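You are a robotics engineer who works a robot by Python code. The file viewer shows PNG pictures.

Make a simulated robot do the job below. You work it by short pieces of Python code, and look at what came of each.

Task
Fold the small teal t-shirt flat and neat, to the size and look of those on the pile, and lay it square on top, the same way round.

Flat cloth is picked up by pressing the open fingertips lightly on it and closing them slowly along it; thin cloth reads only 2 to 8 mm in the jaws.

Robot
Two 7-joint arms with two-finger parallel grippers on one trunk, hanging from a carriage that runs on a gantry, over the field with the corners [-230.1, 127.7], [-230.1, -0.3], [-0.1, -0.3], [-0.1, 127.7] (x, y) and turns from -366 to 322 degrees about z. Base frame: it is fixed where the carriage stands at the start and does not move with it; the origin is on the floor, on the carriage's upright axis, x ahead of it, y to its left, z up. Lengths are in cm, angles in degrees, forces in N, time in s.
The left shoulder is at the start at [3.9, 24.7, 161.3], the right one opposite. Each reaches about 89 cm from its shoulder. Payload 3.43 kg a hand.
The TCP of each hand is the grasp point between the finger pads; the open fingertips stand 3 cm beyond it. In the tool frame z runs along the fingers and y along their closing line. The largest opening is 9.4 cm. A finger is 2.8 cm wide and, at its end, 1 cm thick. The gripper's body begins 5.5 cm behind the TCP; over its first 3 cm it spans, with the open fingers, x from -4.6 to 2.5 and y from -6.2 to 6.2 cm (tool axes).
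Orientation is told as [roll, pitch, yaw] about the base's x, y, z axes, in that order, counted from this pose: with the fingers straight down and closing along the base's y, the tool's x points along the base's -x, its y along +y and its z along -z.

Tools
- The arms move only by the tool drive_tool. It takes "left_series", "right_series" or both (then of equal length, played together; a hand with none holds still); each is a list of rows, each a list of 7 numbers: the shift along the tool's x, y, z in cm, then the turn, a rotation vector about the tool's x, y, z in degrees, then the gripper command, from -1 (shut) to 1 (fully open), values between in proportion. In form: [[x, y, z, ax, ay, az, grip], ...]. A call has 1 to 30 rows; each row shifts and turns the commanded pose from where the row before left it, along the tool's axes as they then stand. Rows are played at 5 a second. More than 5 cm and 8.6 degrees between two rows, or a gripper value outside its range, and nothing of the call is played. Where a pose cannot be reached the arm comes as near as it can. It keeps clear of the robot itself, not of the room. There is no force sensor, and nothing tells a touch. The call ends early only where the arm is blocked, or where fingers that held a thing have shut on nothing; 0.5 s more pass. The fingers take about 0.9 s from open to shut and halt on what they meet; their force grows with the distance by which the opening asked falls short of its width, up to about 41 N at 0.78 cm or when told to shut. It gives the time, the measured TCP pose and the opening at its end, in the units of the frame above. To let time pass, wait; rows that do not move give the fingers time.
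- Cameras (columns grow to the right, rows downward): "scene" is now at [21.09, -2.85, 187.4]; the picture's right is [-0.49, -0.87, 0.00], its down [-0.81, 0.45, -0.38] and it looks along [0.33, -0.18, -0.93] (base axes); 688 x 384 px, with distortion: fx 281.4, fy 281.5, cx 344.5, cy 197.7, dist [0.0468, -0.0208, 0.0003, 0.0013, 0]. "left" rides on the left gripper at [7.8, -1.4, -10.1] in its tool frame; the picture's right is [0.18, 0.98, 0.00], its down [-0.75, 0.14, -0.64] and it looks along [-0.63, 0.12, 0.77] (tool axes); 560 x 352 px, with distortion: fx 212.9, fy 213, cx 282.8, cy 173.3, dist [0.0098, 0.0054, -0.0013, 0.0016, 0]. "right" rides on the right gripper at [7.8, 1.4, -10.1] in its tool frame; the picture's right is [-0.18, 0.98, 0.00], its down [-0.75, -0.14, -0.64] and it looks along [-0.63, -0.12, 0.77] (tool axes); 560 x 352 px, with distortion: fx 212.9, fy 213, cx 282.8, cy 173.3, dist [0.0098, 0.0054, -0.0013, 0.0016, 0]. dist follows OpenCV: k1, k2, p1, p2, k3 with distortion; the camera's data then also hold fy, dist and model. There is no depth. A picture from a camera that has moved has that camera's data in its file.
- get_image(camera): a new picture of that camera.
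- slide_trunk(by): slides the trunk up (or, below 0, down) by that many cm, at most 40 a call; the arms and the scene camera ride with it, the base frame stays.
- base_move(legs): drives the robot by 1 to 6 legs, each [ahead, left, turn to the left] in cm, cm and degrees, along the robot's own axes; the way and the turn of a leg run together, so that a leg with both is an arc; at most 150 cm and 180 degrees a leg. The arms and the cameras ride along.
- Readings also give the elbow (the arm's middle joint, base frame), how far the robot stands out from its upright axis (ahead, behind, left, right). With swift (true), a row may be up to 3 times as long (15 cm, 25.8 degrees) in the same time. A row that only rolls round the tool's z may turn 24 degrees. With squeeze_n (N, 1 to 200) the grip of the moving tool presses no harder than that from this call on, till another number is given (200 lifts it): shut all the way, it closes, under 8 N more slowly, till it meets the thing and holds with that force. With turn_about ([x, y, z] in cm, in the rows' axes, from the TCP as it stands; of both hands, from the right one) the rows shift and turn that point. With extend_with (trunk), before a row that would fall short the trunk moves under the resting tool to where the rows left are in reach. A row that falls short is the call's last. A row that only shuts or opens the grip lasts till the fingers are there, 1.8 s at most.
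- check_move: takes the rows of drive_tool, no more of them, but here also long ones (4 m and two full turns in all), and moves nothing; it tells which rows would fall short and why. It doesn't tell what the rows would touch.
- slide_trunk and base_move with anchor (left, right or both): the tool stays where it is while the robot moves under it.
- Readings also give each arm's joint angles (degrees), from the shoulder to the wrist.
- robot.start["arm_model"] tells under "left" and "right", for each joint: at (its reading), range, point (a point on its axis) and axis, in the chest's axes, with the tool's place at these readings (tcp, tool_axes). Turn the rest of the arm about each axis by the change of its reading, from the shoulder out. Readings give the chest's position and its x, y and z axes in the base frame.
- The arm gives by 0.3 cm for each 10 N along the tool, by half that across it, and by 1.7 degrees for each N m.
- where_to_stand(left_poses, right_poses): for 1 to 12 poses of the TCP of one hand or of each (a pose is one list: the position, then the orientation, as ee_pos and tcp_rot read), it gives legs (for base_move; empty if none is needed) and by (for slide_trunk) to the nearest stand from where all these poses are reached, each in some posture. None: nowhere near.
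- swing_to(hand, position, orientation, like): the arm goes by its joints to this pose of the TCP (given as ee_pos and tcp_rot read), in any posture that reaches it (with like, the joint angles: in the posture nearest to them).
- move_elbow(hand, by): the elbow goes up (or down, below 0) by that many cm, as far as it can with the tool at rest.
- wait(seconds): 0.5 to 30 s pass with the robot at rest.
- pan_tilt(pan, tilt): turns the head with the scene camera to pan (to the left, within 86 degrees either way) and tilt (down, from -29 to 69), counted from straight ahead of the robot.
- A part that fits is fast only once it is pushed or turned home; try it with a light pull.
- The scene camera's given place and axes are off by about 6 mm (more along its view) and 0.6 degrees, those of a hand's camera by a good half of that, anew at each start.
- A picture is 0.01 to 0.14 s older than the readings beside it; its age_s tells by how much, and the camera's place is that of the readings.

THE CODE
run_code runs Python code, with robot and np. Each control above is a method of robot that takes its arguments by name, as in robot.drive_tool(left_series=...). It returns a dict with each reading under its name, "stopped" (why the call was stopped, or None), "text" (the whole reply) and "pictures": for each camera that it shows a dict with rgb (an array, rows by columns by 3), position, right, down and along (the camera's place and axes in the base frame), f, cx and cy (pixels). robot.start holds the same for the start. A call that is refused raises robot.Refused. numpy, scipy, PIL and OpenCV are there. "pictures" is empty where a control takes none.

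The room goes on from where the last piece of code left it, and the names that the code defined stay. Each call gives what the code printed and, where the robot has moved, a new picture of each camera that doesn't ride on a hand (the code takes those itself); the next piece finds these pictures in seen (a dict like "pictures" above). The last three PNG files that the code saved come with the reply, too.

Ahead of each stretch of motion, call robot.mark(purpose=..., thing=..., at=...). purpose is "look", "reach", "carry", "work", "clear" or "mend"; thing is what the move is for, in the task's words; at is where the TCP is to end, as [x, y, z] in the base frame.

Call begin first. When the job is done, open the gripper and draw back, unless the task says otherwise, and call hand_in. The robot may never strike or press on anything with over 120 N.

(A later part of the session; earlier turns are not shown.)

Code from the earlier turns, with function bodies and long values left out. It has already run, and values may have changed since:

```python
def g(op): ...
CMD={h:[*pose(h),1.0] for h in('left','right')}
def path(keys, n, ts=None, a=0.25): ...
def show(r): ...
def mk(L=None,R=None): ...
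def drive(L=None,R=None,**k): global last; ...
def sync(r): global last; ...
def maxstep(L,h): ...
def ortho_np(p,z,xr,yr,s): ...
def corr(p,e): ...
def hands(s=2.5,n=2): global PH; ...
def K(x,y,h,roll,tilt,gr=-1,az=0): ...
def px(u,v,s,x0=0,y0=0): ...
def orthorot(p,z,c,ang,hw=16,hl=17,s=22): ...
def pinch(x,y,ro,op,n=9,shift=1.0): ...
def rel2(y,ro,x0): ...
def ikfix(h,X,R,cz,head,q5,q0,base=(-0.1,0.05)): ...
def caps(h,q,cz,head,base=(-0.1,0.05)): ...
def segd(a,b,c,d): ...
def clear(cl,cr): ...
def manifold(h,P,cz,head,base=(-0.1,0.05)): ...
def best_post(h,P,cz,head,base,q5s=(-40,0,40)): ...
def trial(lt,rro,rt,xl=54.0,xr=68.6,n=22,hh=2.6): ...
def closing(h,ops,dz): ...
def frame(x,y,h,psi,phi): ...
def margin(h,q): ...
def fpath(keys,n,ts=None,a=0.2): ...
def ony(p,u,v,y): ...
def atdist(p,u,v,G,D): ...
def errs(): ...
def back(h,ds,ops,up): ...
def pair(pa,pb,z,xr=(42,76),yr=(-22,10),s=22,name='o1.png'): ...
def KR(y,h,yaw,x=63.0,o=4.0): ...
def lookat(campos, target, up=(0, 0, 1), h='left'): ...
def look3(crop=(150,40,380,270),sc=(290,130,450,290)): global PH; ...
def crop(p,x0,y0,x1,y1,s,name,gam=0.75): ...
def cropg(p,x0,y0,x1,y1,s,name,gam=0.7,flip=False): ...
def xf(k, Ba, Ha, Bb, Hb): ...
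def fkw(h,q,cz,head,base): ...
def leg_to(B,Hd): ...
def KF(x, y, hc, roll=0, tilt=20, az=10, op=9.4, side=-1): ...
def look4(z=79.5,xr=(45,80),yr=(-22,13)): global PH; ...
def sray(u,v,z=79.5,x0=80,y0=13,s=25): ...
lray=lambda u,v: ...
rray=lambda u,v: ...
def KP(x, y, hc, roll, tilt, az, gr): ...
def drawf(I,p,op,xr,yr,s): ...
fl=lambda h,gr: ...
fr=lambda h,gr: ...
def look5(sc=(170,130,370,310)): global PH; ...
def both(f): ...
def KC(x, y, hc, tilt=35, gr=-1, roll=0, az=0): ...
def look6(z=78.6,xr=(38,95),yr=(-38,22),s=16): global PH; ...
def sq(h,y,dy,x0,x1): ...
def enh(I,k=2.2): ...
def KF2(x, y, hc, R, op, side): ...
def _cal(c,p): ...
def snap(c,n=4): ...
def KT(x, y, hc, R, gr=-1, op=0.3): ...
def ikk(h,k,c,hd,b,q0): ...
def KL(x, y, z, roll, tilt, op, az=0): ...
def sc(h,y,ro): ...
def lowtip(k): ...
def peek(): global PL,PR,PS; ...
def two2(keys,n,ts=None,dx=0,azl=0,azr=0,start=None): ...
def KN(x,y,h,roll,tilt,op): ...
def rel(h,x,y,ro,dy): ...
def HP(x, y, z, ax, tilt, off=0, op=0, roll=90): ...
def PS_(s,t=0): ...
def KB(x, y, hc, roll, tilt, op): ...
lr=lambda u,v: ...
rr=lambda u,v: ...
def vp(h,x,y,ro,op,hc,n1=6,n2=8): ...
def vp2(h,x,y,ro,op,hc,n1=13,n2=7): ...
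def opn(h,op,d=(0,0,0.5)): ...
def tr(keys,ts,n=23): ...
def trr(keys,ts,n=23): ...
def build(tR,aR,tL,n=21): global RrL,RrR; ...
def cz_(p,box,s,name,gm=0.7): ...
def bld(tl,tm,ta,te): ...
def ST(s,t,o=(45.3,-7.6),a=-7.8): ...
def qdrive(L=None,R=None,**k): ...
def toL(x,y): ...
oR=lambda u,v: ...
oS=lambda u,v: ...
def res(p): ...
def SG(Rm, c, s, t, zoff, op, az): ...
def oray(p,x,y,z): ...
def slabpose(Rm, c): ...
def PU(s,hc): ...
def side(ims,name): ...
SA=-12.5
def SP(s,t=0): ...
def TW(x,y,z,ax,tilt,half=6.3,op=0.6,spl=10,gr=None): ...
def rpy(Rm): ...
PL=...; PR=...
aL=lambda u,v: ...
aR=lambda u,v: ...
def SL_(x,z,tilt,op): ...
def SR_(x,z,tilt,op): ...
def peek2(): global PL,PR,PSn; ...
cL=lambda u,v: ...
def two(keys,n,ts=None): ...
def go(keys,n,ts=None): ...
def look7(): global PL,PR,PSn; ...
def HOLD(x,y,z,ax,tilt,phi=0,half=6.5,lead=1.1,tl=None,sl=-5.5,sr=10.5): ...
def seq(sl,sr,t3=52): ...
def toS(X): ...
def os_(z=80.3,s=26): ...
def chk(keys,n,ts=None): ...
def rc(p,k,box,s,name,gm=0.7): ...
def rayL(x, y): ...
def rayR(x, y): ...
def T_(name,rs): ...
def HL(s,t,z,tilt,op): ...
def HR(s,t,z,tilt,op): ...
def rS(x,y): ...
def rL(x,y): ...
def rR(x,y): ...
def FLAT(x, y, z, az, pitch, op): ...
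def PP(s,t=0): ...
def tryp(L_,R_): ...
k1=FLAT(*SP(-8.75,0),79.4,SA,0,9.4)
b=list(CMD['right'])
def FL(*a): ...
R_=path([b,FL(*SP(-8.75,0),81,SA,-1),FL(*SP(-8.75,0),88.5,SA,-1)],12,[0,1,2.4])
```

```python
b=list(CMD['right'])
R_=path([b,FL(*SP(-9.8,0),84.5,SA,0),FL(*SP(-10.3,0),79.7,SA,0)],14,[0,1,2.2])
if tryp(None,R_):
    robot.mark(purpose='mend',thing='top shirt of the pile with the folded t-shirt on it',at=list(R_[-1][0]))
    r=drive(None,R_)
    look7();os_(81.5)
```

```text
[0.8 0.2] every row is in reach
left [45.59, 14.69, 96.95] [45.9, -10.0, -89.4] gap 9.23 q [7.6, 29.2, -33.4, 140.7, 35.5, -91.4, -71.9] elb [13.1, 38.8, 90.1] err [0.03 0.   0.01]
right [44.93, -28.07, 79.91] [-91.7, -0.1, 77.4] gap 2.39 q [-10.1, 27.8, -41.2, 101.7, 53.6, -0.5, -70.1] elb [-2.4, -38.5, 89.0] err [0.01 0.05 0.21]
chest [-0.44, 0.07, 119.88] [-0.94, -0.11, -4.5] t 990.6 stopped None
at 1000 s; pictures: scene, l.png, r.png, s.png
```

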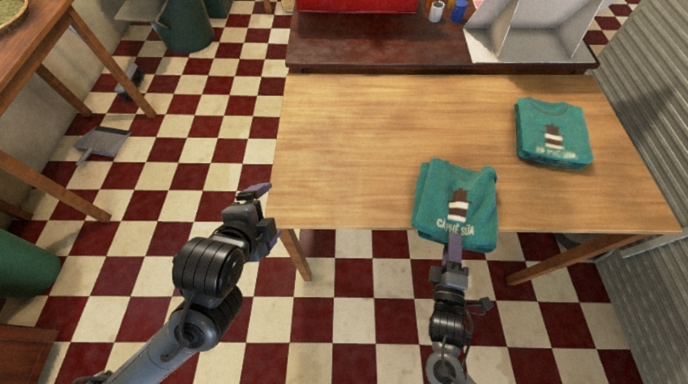

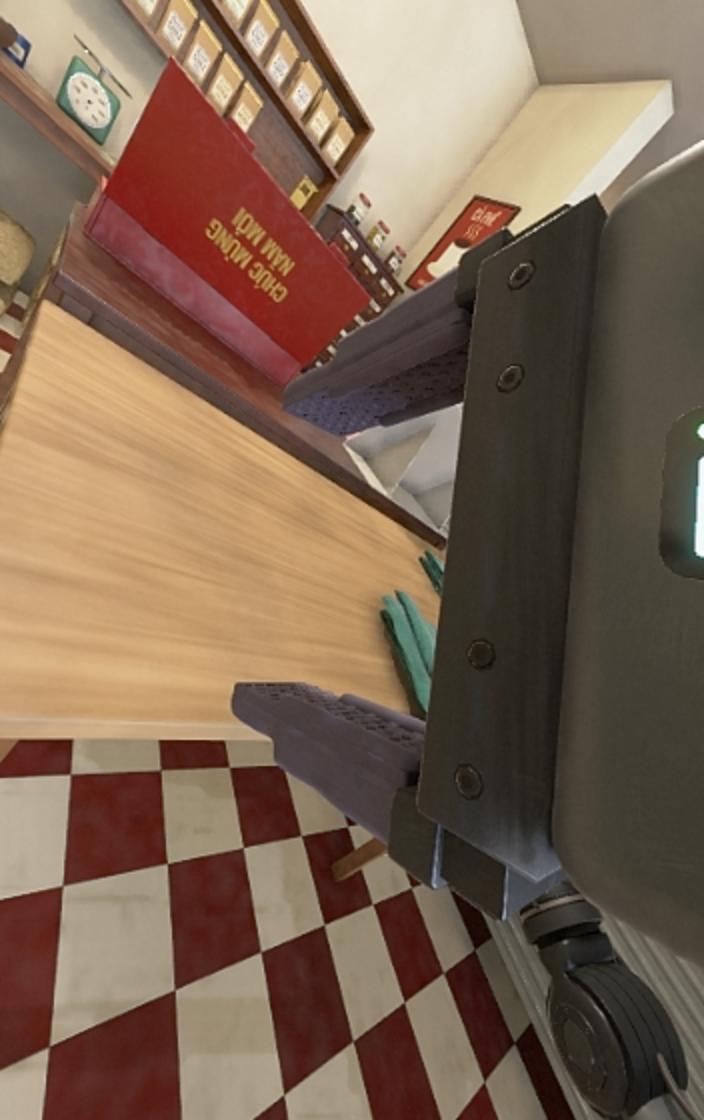

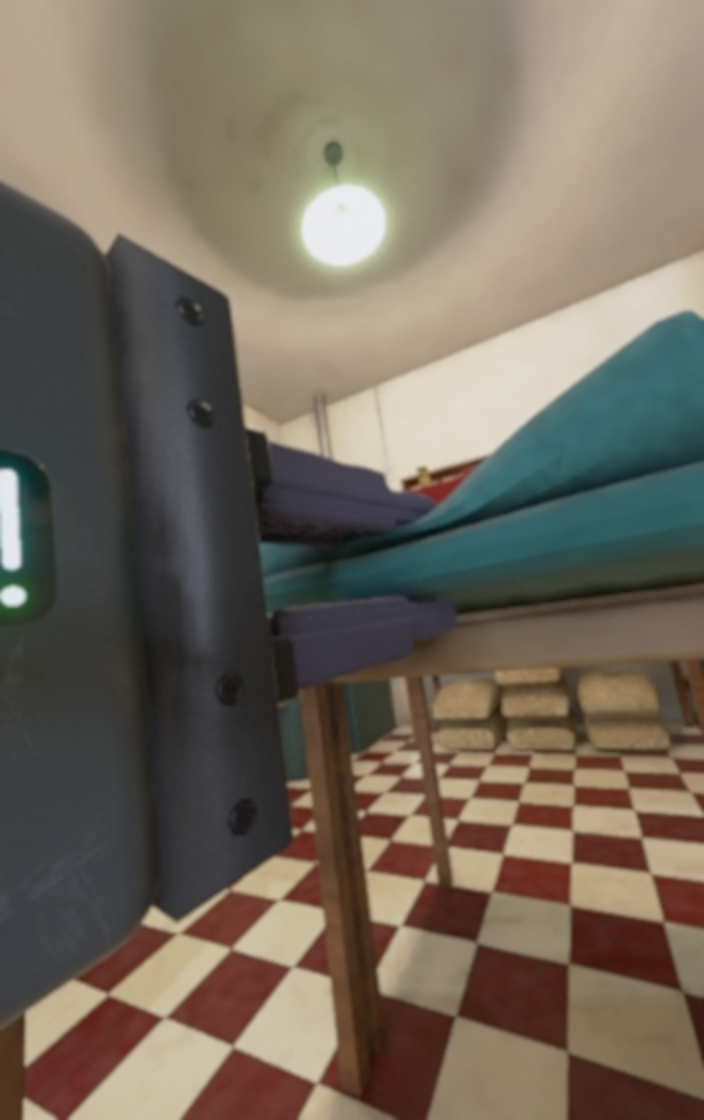

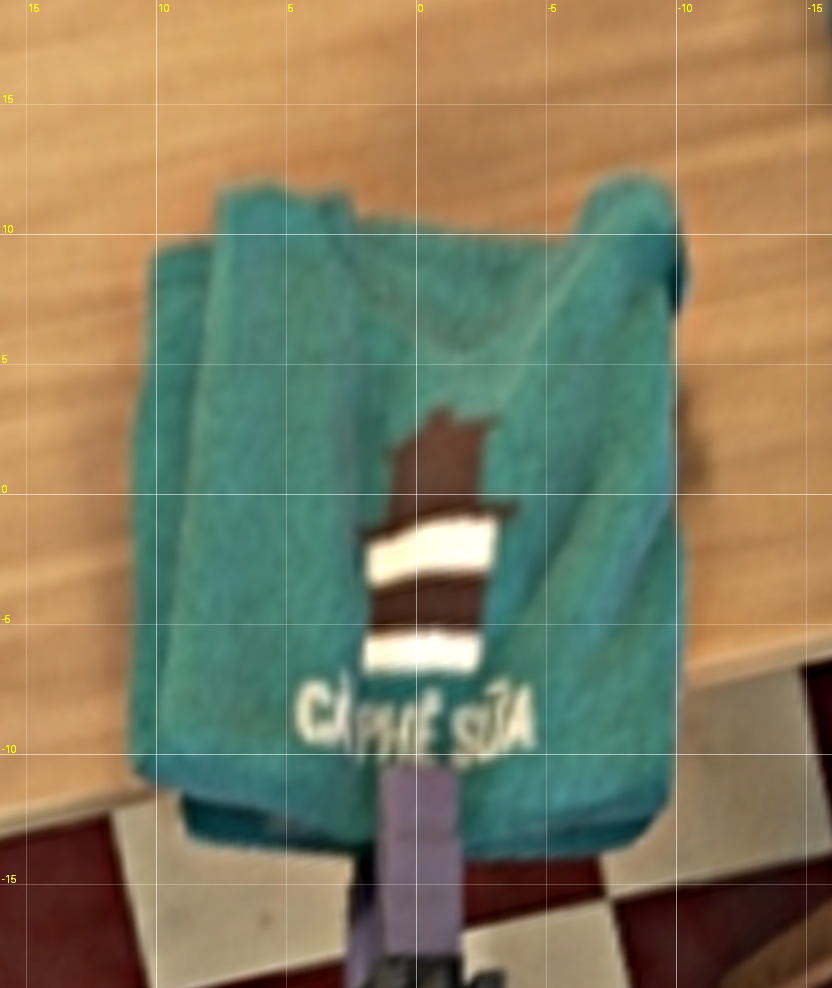

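```python
def UF(s,t,zu,op,pitch=0,az=SA):  # upper pad's face at zu
    return FLAT(*SP(s,t),zu-op/2,az,pitch,op)
b=list(CMD['right']);b=(b[0],b[1],g(2.5))
R_=path([b,UF(-10.3,0,80.65,3.6),UF(-10.3,0,80.5,4.6)],6)
R_+=[R_[-1]]
R_+=path([R_[-1],UF(-12.0,0,80.45,4.6)],8)
if tryp(None,R_):
    robot.mark(purpose='mend',thing='small teal t-shirt',at=list(R_[-1][0]))
    r=drive(None,R_)
    look7();os_(81.5)
```

```text
[0.4 0. ] every row is in reach
left [45.59, 14.7, 96.96] [45.9, -10.0, -89.4] gap 9.23 q [7.7, 29.1, -33.4, 140.7, 35.5, -91.4, -71.9] elb [13.1, 38.8, 90.1] err [0.03 0.01 0.02]
right [43.32, -27.74, 78.17] [-90.2, 0.1, 77.5] gap 4.71 q [-12.0, 27.6, -41.7, 101.0, 54.2, 0.5, -69.8] elb [-3.5, -38.2, 89.1] err [0.06 0.01 0.02]
chest [-0.44, 0.08, 119.88] [-0.94, -0.11, -4.5] t 1006.2 stopped None
at 1006 s; pictures: scene, l.png, r.png, s.png
```

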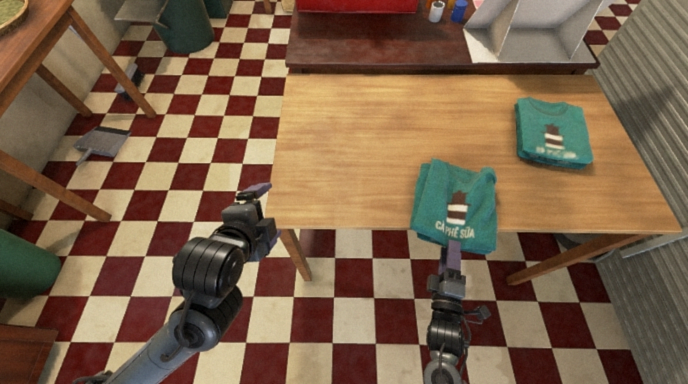

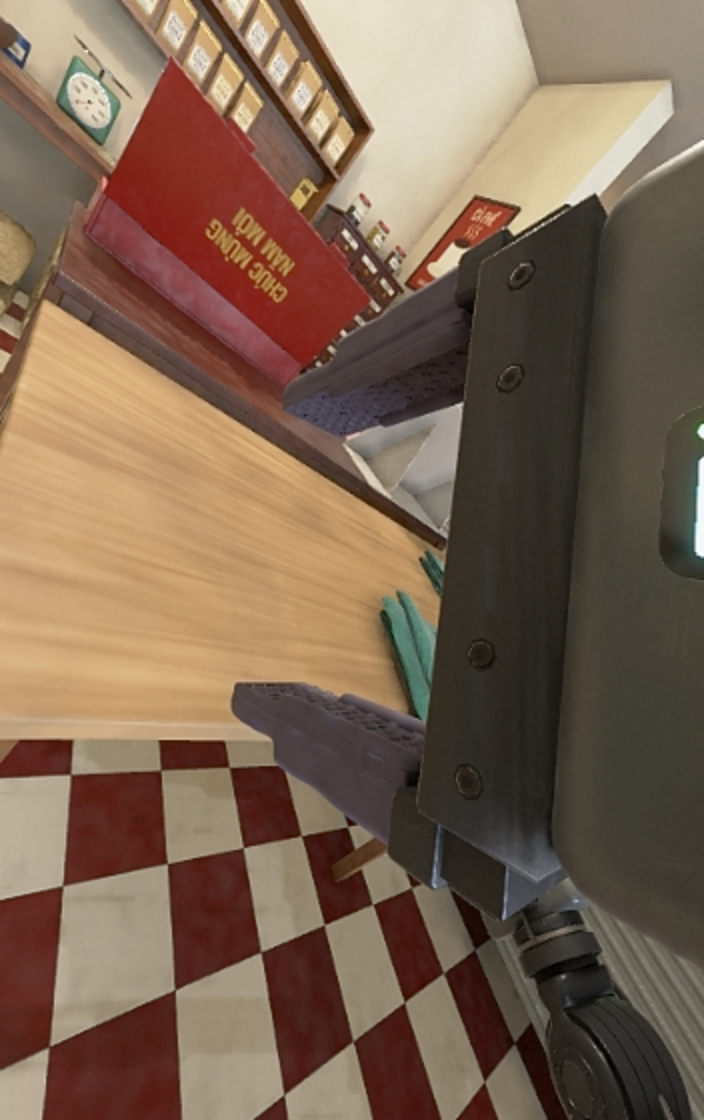

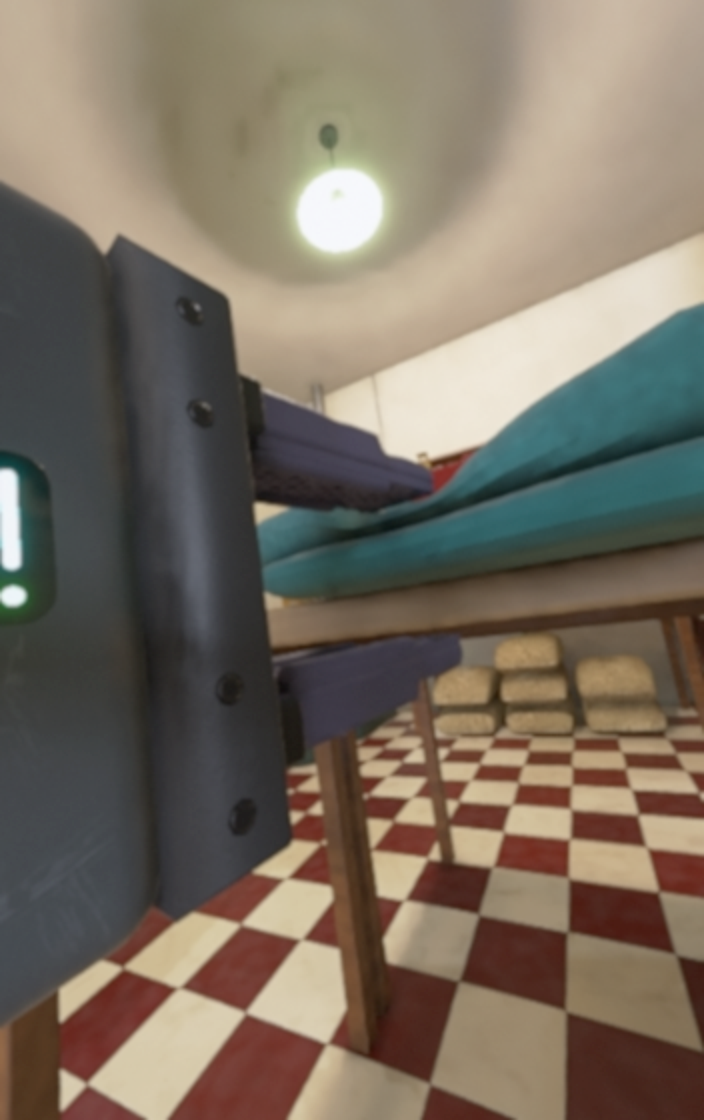

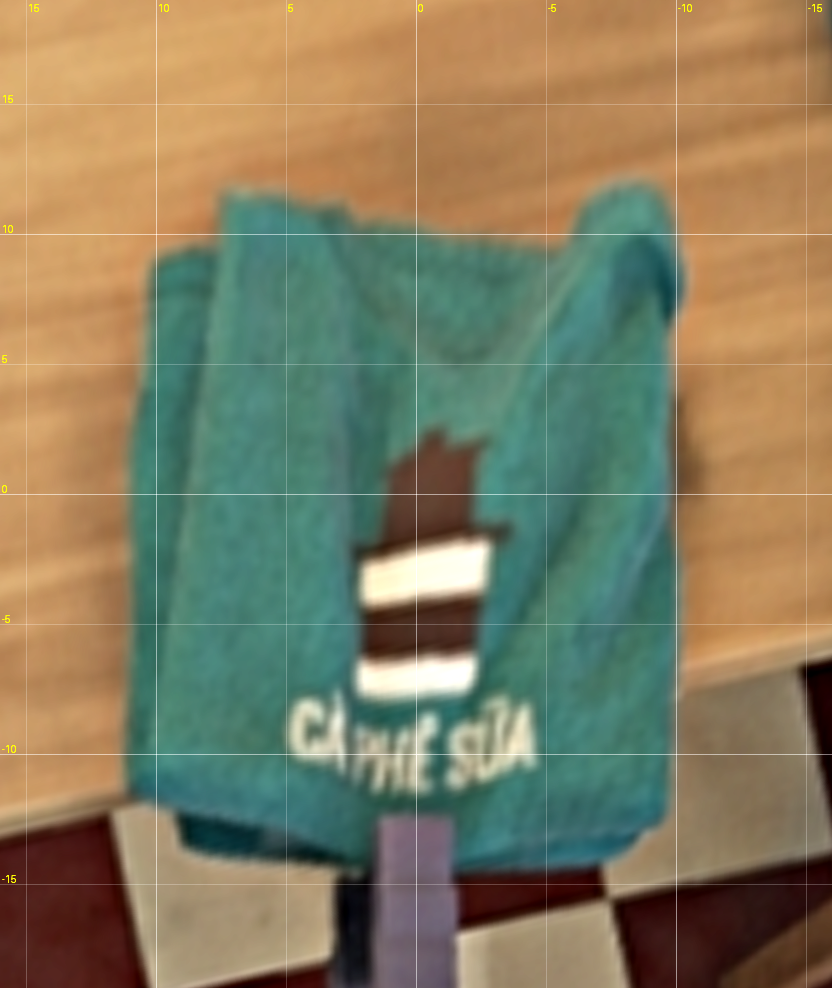

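```python
b=list(CMD['right'])
R_=path([b,UF(-13.6,0,80.3,4.6),UF(-15.2,0,79.9,4.6),UF(-15.0,0,78.7,4.6)],12,[0,1.2,2.2,3])
if tryp(None,R_):
    robot.mark(purpose='mend',thing='top shirt of the pile with the folded t-shirt on it',at=list(R_[-1][0]))
    r=drive(None,R_)
    look7();os_(80.5);rc(PR,-1,(120,180,352,330),5,'r.png',0.6)
```

```text
[0.6 0. ] every row is in reach
left [45.58, 14.71, 96.95] [45.9, -10.0, -89.4] gap 9.23 q [7.7, 29.2, -33.4, 140.7, 35.5, -91.4, -71.9] elb [13.1, 38.8, 90.1] err [0.02 0.02 0.01]
right [40.37, -27.01, 76.41] [-90.2, 0.1, 77.5] gap 4.71 q [-15.3, 26.8, -42.8, 100.0, 56.4, 4.4, -69.3] elb [-5.3, -37.7, 89.2] err [0.04 0.09 0.01]
chest [-0.45, 0.09, 119.88] [-0.94, -0.11, -4.5] t 1008.9 stopped None
at 1009 s; pictures: scene, l.png, s.png, r.png
```

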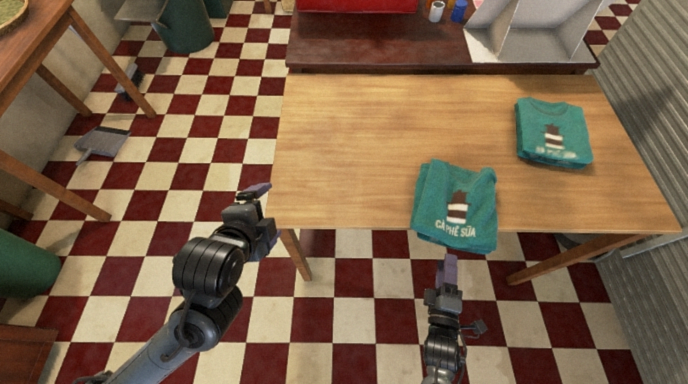

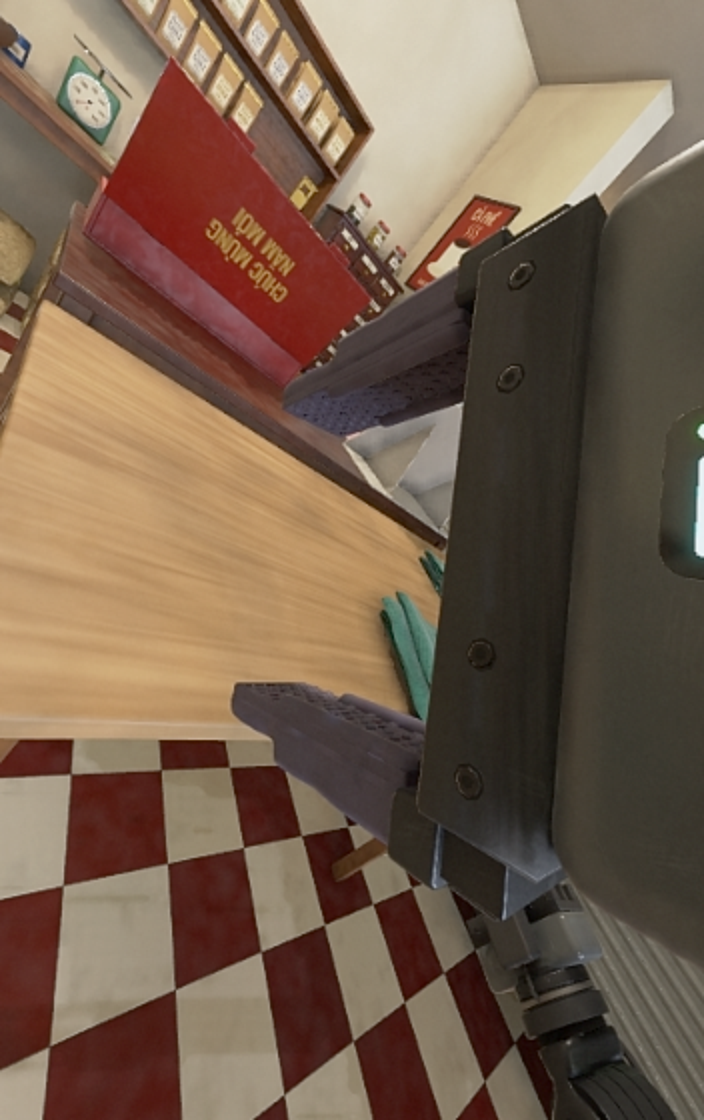

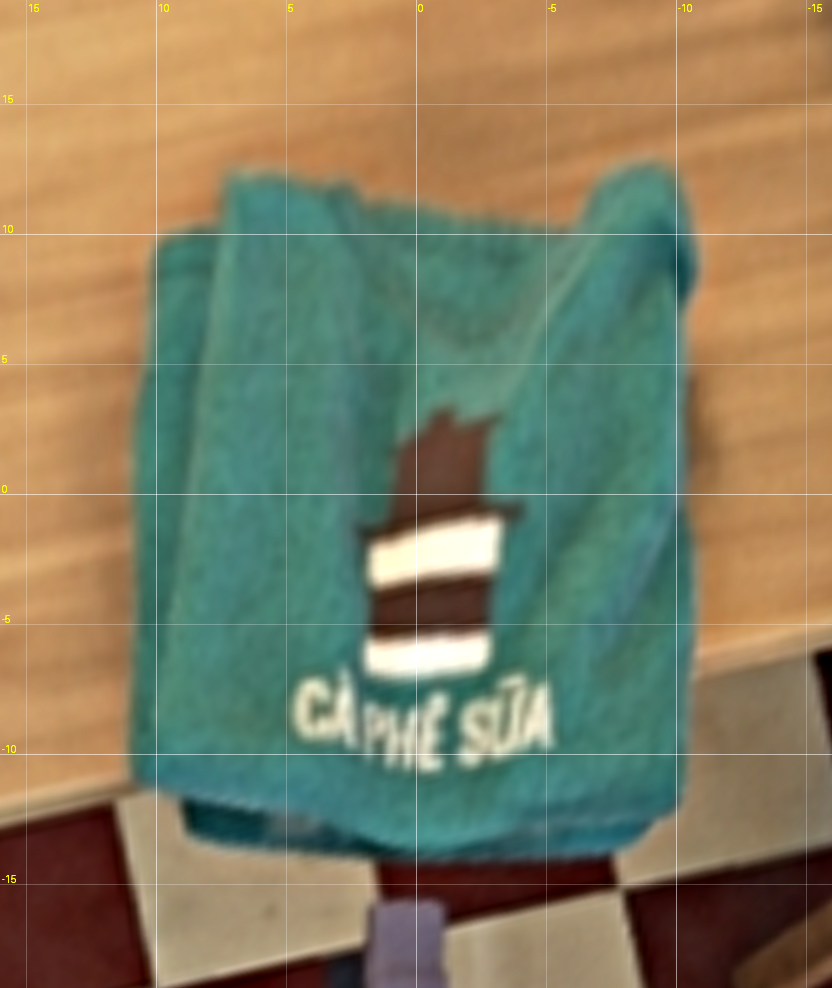

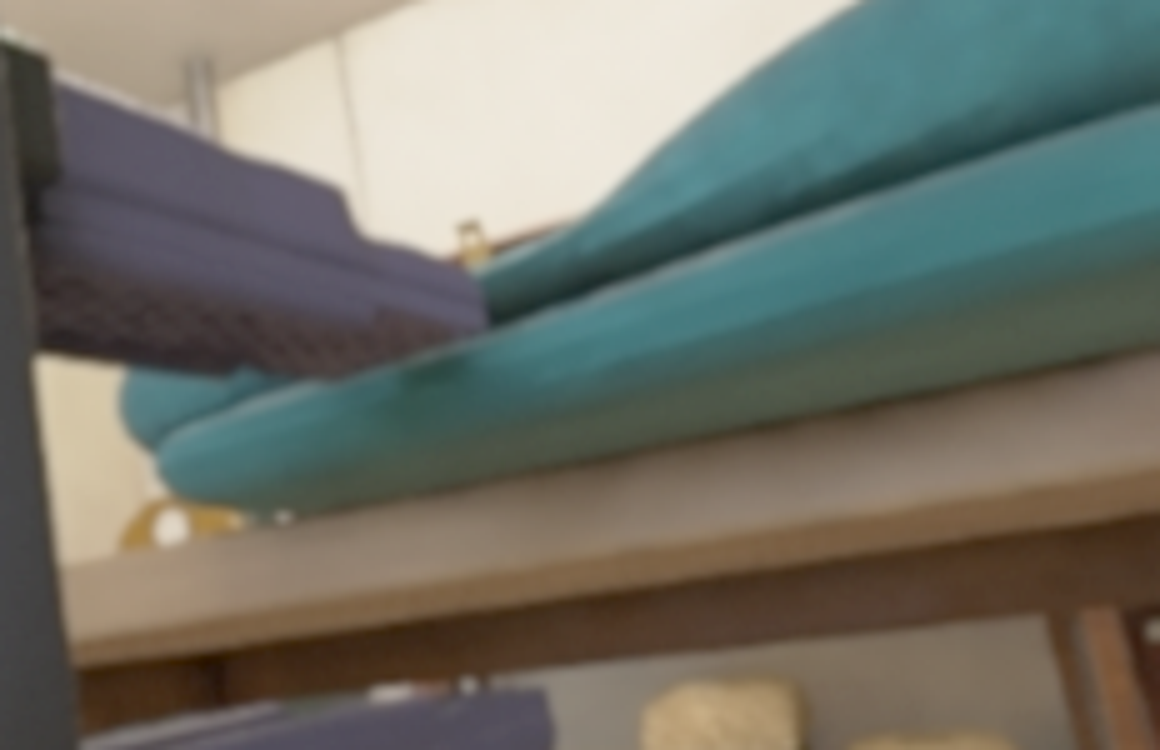

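```python
def UT(s,t,zu,op,pitch=0,az=SA):  # inner corner of the upper fingertip at (s,t,zu)
    X,R,gr=FLAT(*SP(s,t),zu,az,pitch,op);up=R[:,1]*np.sign(R[2,1])
    return (X-up*op/2,R,gr)
b=list(CMD['right'])
R_=path([b,UT(-15,0.6,82.2,7,6),UT(-12,1.2,83.6,7,9),UT(-7.8,1.5,83.0,7,10),UT(-7.6,1.5,80.3,7,10)],17,[0,1.2,2,3,4.2])
R_+=path([R_[-1],UT(-10.0,1.5,80.25,7,10)],10)
if tryp(None,R_):
    robot.mark(purpose='mend',thing='small teal t-shirt',at=list(R_[-1][0]))
    r=drive(None,R_)
    look7();os_(80.5);rc(PR,-1,(120,180,352,330),5,'r.png',0.6)
```

```text
[1.6 1.5] every row is in reach
left [45.63, 14.68, 96.97] [45.9, -10.0, -89.4] gap 9.23 q [7.6, 29.1, -33.4, 140.7, 35.6, -91.4, -71.9] elb [13.1, 38.8, 90.1] err [ 0.07 -0.01  0.03]
right [45.15, -26.6, 77.39] [-80.2, -0.2, 77.4] gap 7.07 q [-9.9, 27.0, -41.1, 104.0, 50.0, -13.0, -72.4] elb [-2.3, -38.0, 88.8] err [0.17 0.   0.07]
chest [-0.41, 0.07, 119.89] [-0.94, -0.11, -4.5] t 1014.6 stopped None
at 1015 s; pictures: scene, l.png, s.png, r.png
```

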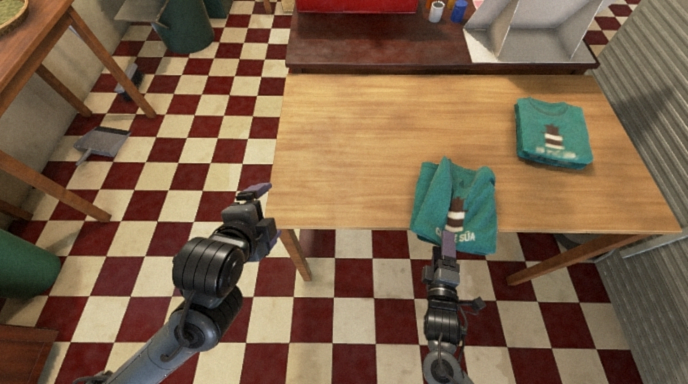

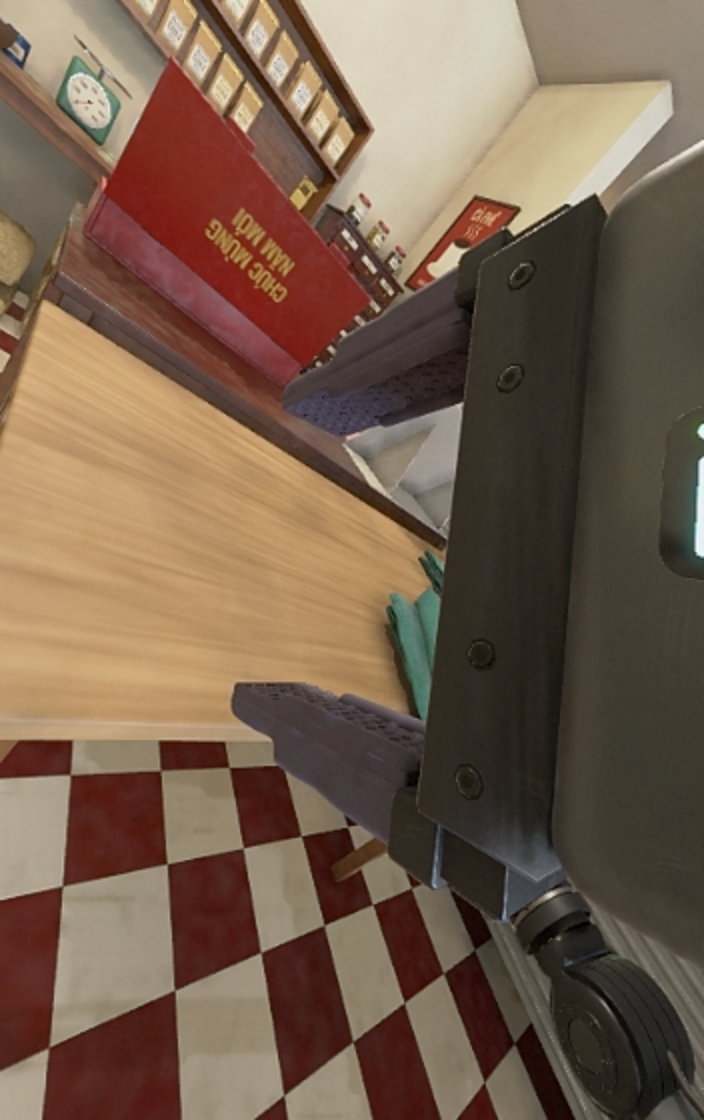

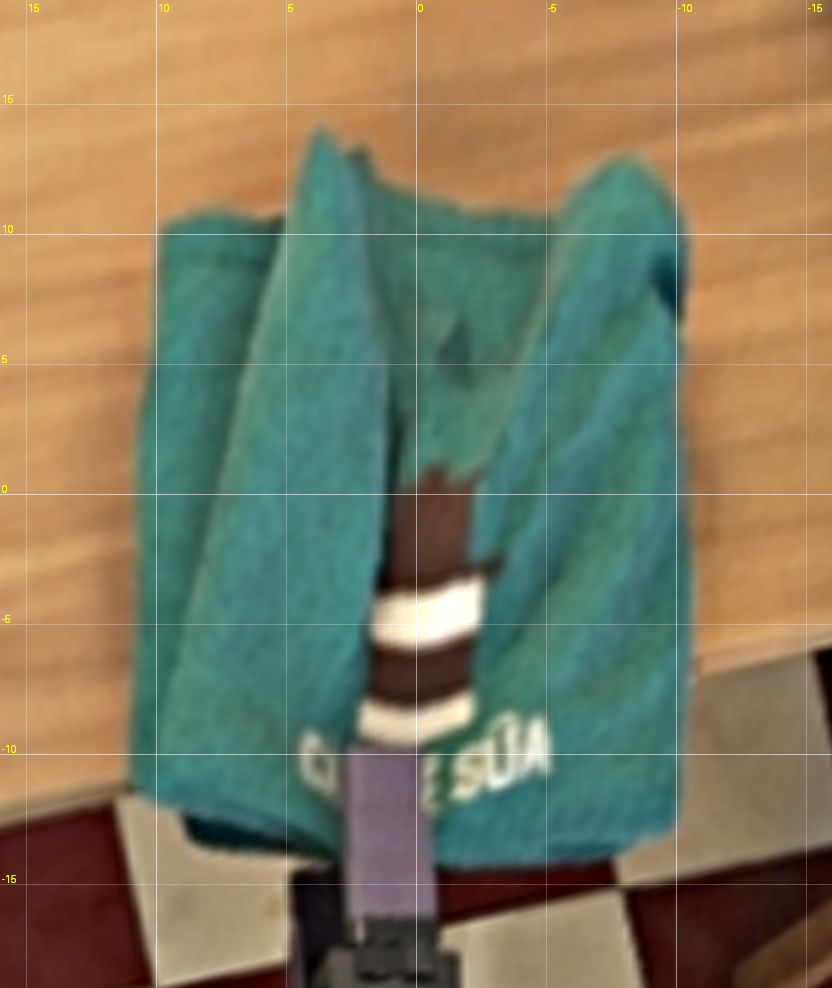

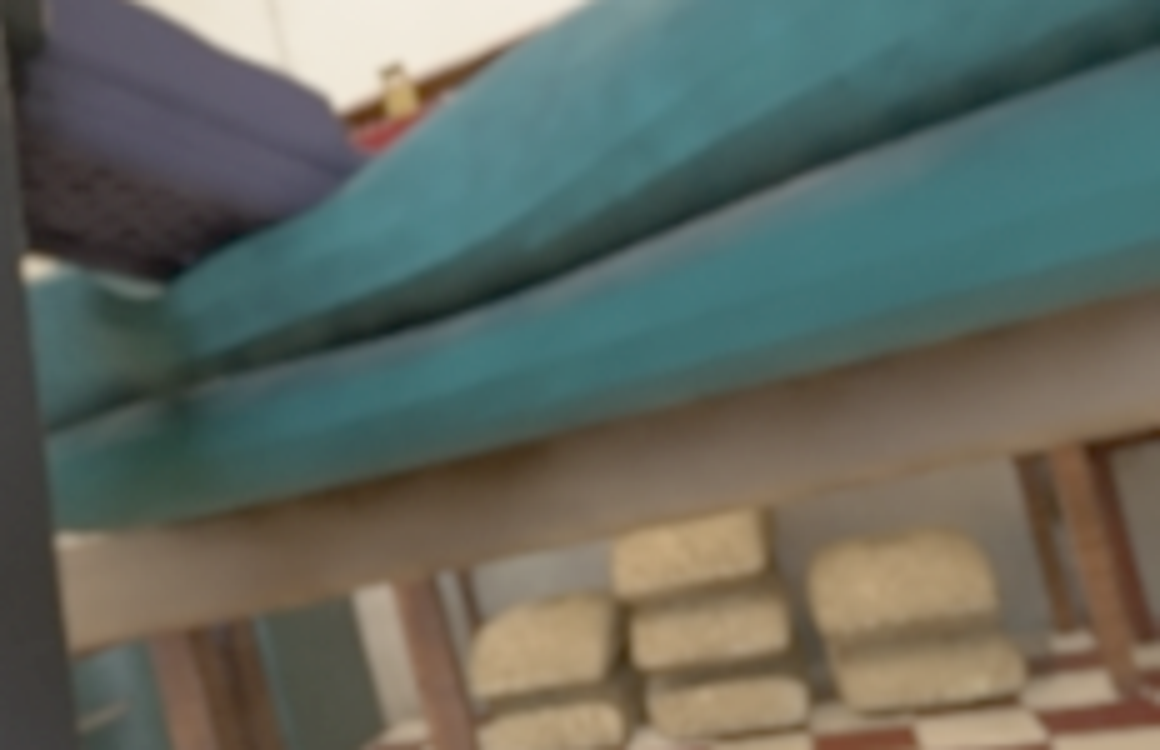

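```python
b=list(CMD['right'])
R_=path([b,UT(-10.2,1.5,83.2,7,9),UT(-14.5,1.2,83.2,6,5),UT(-17,1.0,81,5,2),UT(-16.8,0.8,78.6,4.6,0)],16,[0,1.3,2.2,3,3.8])
if tryp(None,R_):
    robot.mark(purpose='mend',thing='small teal t-shirt',at=list(R_[-1][0]))
    r=drive(None,R_)
    look7();os_(80.5);rc(PR,-1,(120,180,352,330),5,'r.png',0.6);rc(PL,1,(150,250,250,380),7,'l.png',0.8)
```

```text
[1.7 1.3] every row is in reach
left [45.58, 14.71, 96.95] [45.9, -10.0, -89.4] gap 9.23 q [7.7, 29.2, -33.4, 140.7, 35.5, -91.5, -71.9] elb [13.1, 38.8, 90.0] err [0.02 0.02 0.01]
right [38.82, -25.93, 76.27] [-89.9, -0.1, 77.6] gap 4.6 q [-16.5, 26.8, -44.8, 101.2, 58.4, 4.9, -70.1] elb [-6.01, -37.6, 89.3] err [ 0.08  0.   -0.03]
chest [-0.45, 0.09, 119.84] [-0.94, -0.11, -4.5] t 1018.6 stopped None
at 1019 s; pictures: scene, s.png, r.png, l.png
```

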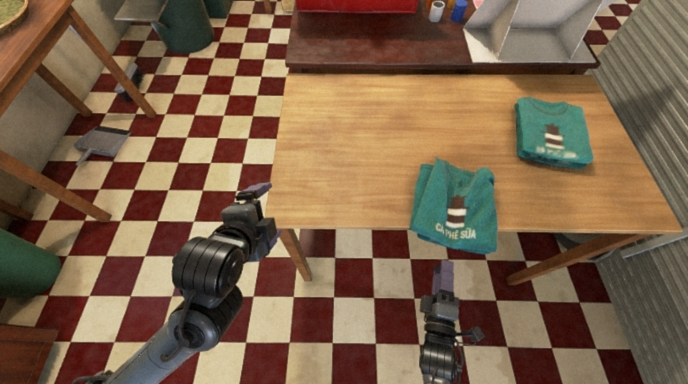

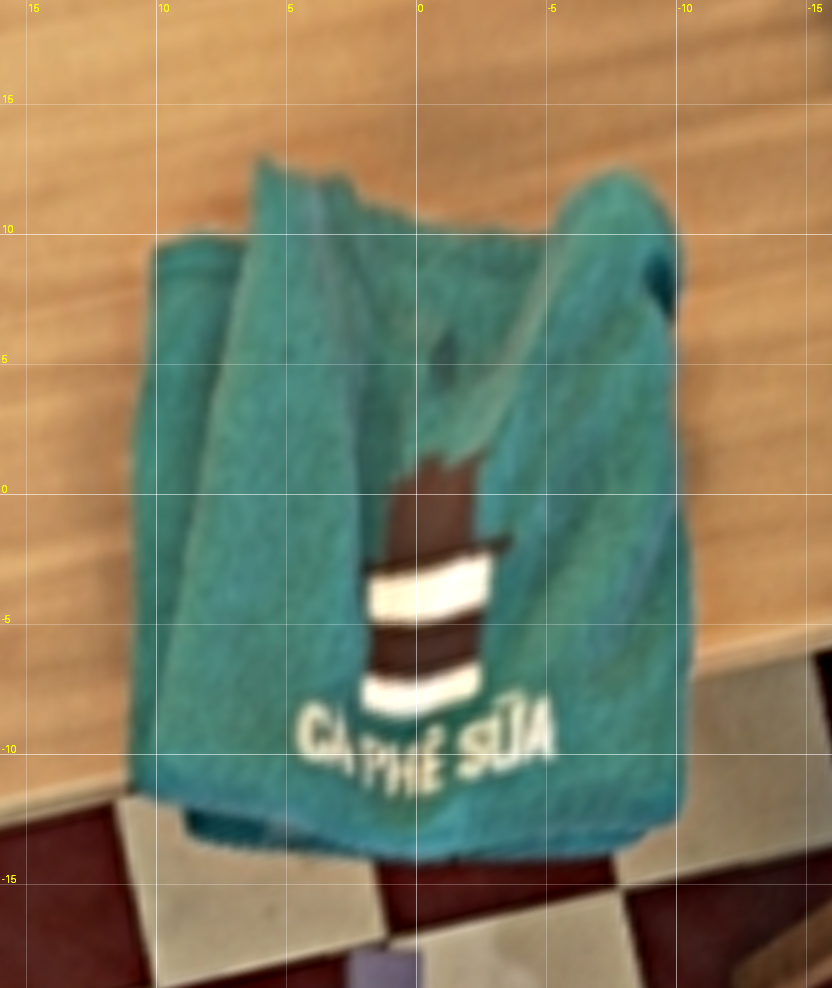

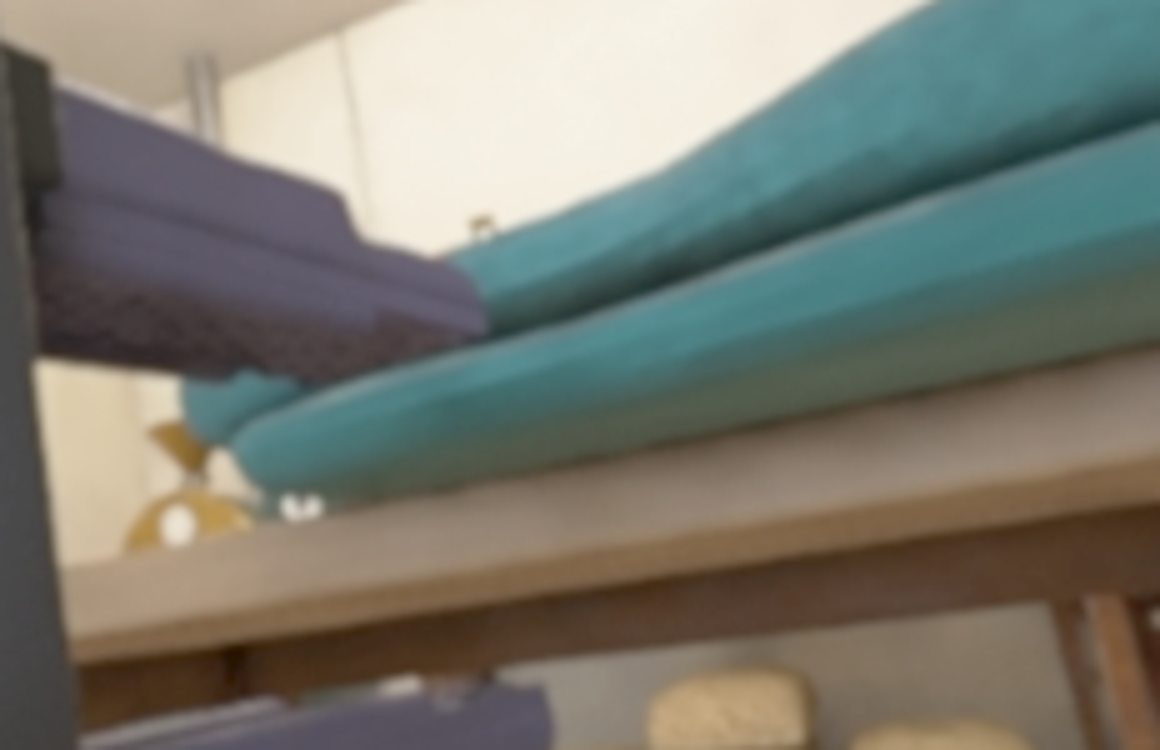

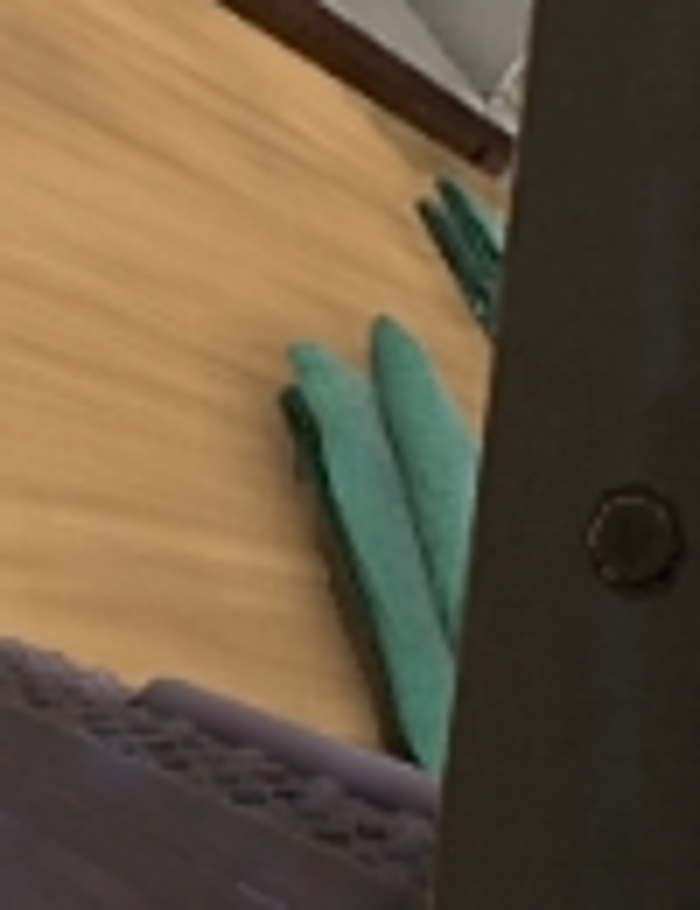

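```python
b=list(CMD['right'])
R_=path([b,UT(-13.15,0.6,78.7,4.6)],7)
R_+=path([R_[-1],UT(-13.05,0.6,79.5,4.6),UT(-12.8,0.6,80.3,4.6),UT(-11.9,0.6,80.35,4.6)],10)
if tryp(None,R_):
    robot.mark(purpose='reach',thing='top shirt of the pile with the folded t-shirt on it',at=list(R_[-1][0]))
    r=drive(None,R_)
    look7();os_(80.5);rc(PR,-1,(120,180,352,330),5,'r.png',0.6)
```

```text
[0.6 0. ] every row is in reach
left [45.59, 14.71, 96.96] [45.9, -10.0, -89.4] gap 9.23 q [7.7, 29.2, -33.4, 140.7, 35.5, -91.5, -71.9] elb [13.1, 38.8, 90.0] err [0.03 0.02 0.02]
right [43.54, -27.1, 78.09] [-89.8, -0.1, 77.6] gap 4.6 q [-11.4, 27.0, -42.4, 100.9, 54.3, -0.1, -70.2] elb [-3.2, -37.9, 88.9] err [0.06 0.09 0.04]
chest [-0.44, 0.09, 119.84] [-0.94, -0.11, -4.5] t 1022.3 stopped None
at 1022 s; pictures: scene, l.png, s.png, r.png
```

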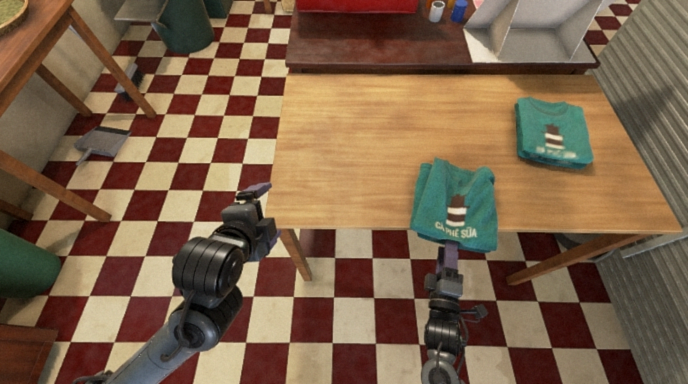

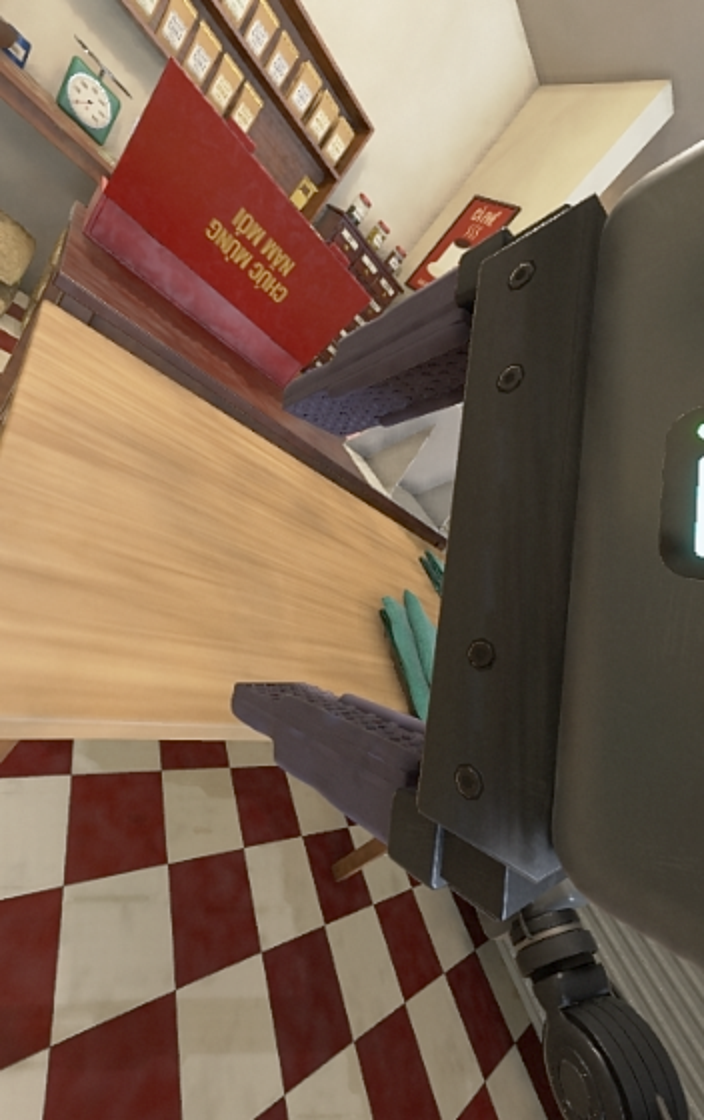

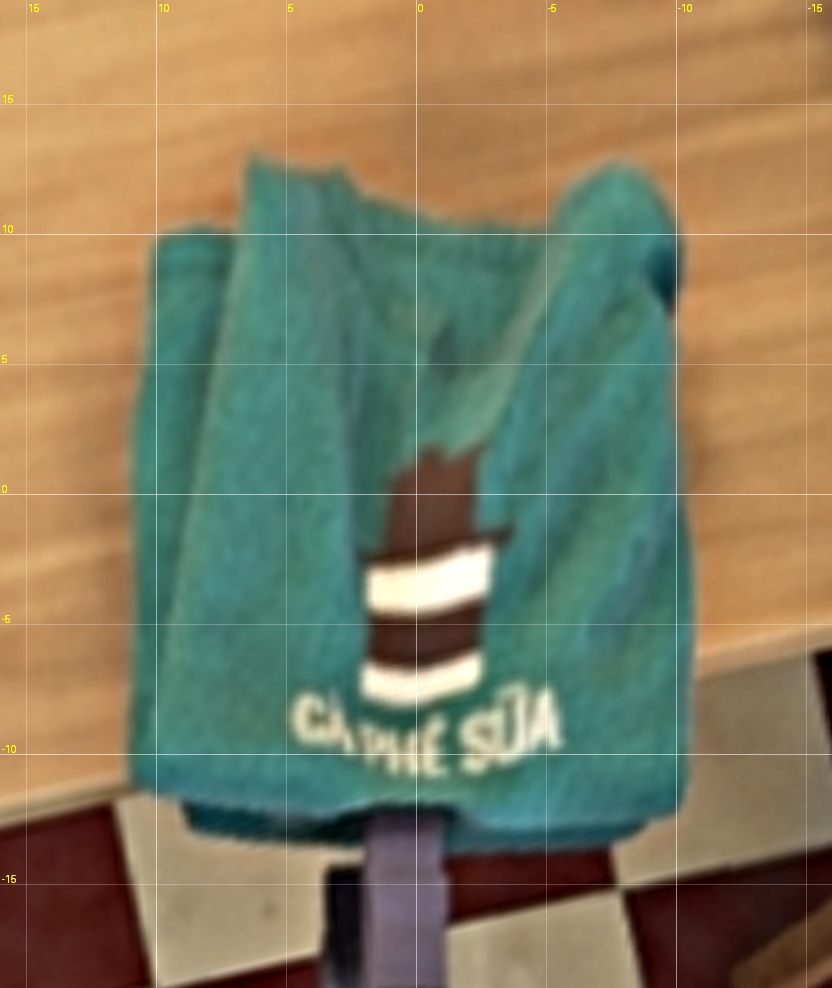

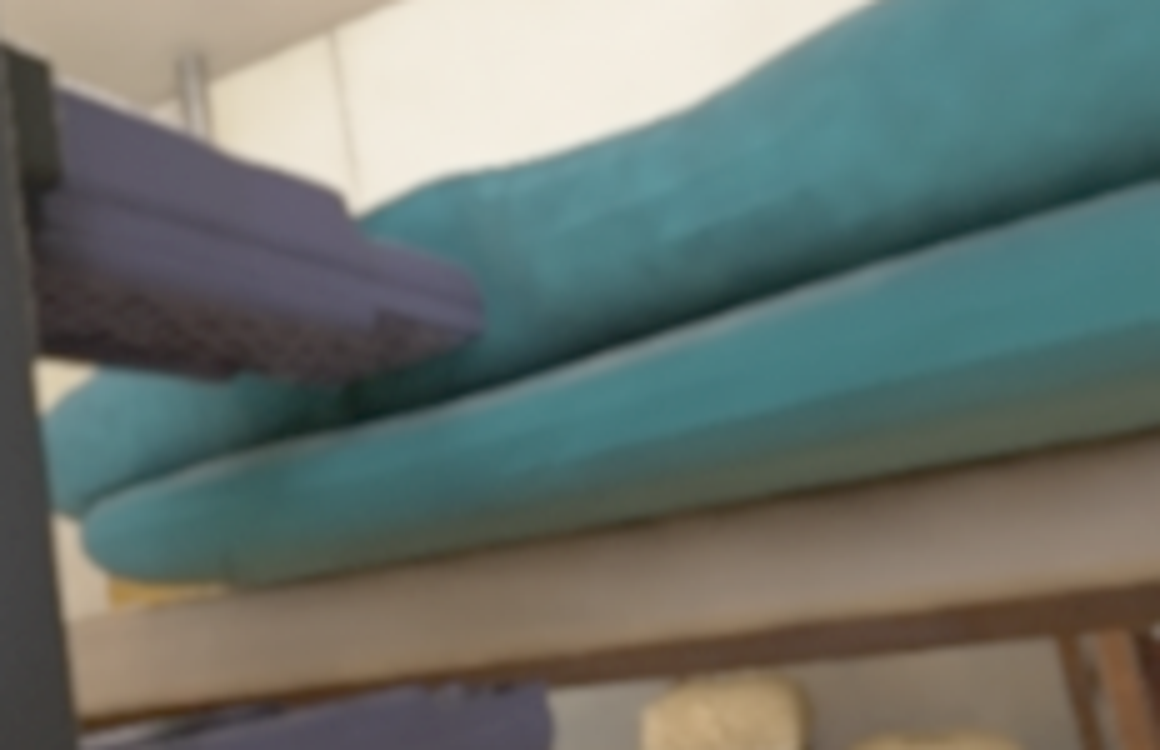

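```python
b=list(CMD['right'])
R_=path([b,UT(-13.2,0.5,80.2,4.6,2),UT(-13.0,0.4,79.95,4.6,3)],7)
R_+=path([R_[-1],UT(-10.9,0.4,79.95,4.6,3)],10)
if tryp(None,R_):
    robot.mark(purpose='reach',thing='top shirt of the pile with the folded t-shirt on it',at=list(R_[-1][0]))
    r=drive(None,R_)
    look7();os_(80.5);rc(PR,-1,(120,180,352,330),5,'r.png',0.6)
```

```text
[0.6 0.7] every row is in reach
left [45.56, 14.72, 96.94] [45.9, -10.0, -89.4] gap 9.23 q [7.7, 29.2, -33.4, 140.7, 35.5, -91.5, -71.9] elb [13.1, 38.8, 90.0] err [0.   0.03 0.  ]
right [44.36, -27.47, 77.81] [-87.4, 0.0, 77.6] gap 4.64 q [-10.7, 27.4, -41.5, 101.3, 52.4, -3.5, -70.2] elb [-2.8, -38.2, 88.9] err [ 0.06  0.11 -0.  ]
chest [-0.46, 0.1, 119.84] [-0.94, -0.11, -4.5] t 1026.1 stopped None
at 1026 s; pictures: scene, l.png, s.png, r.png
```

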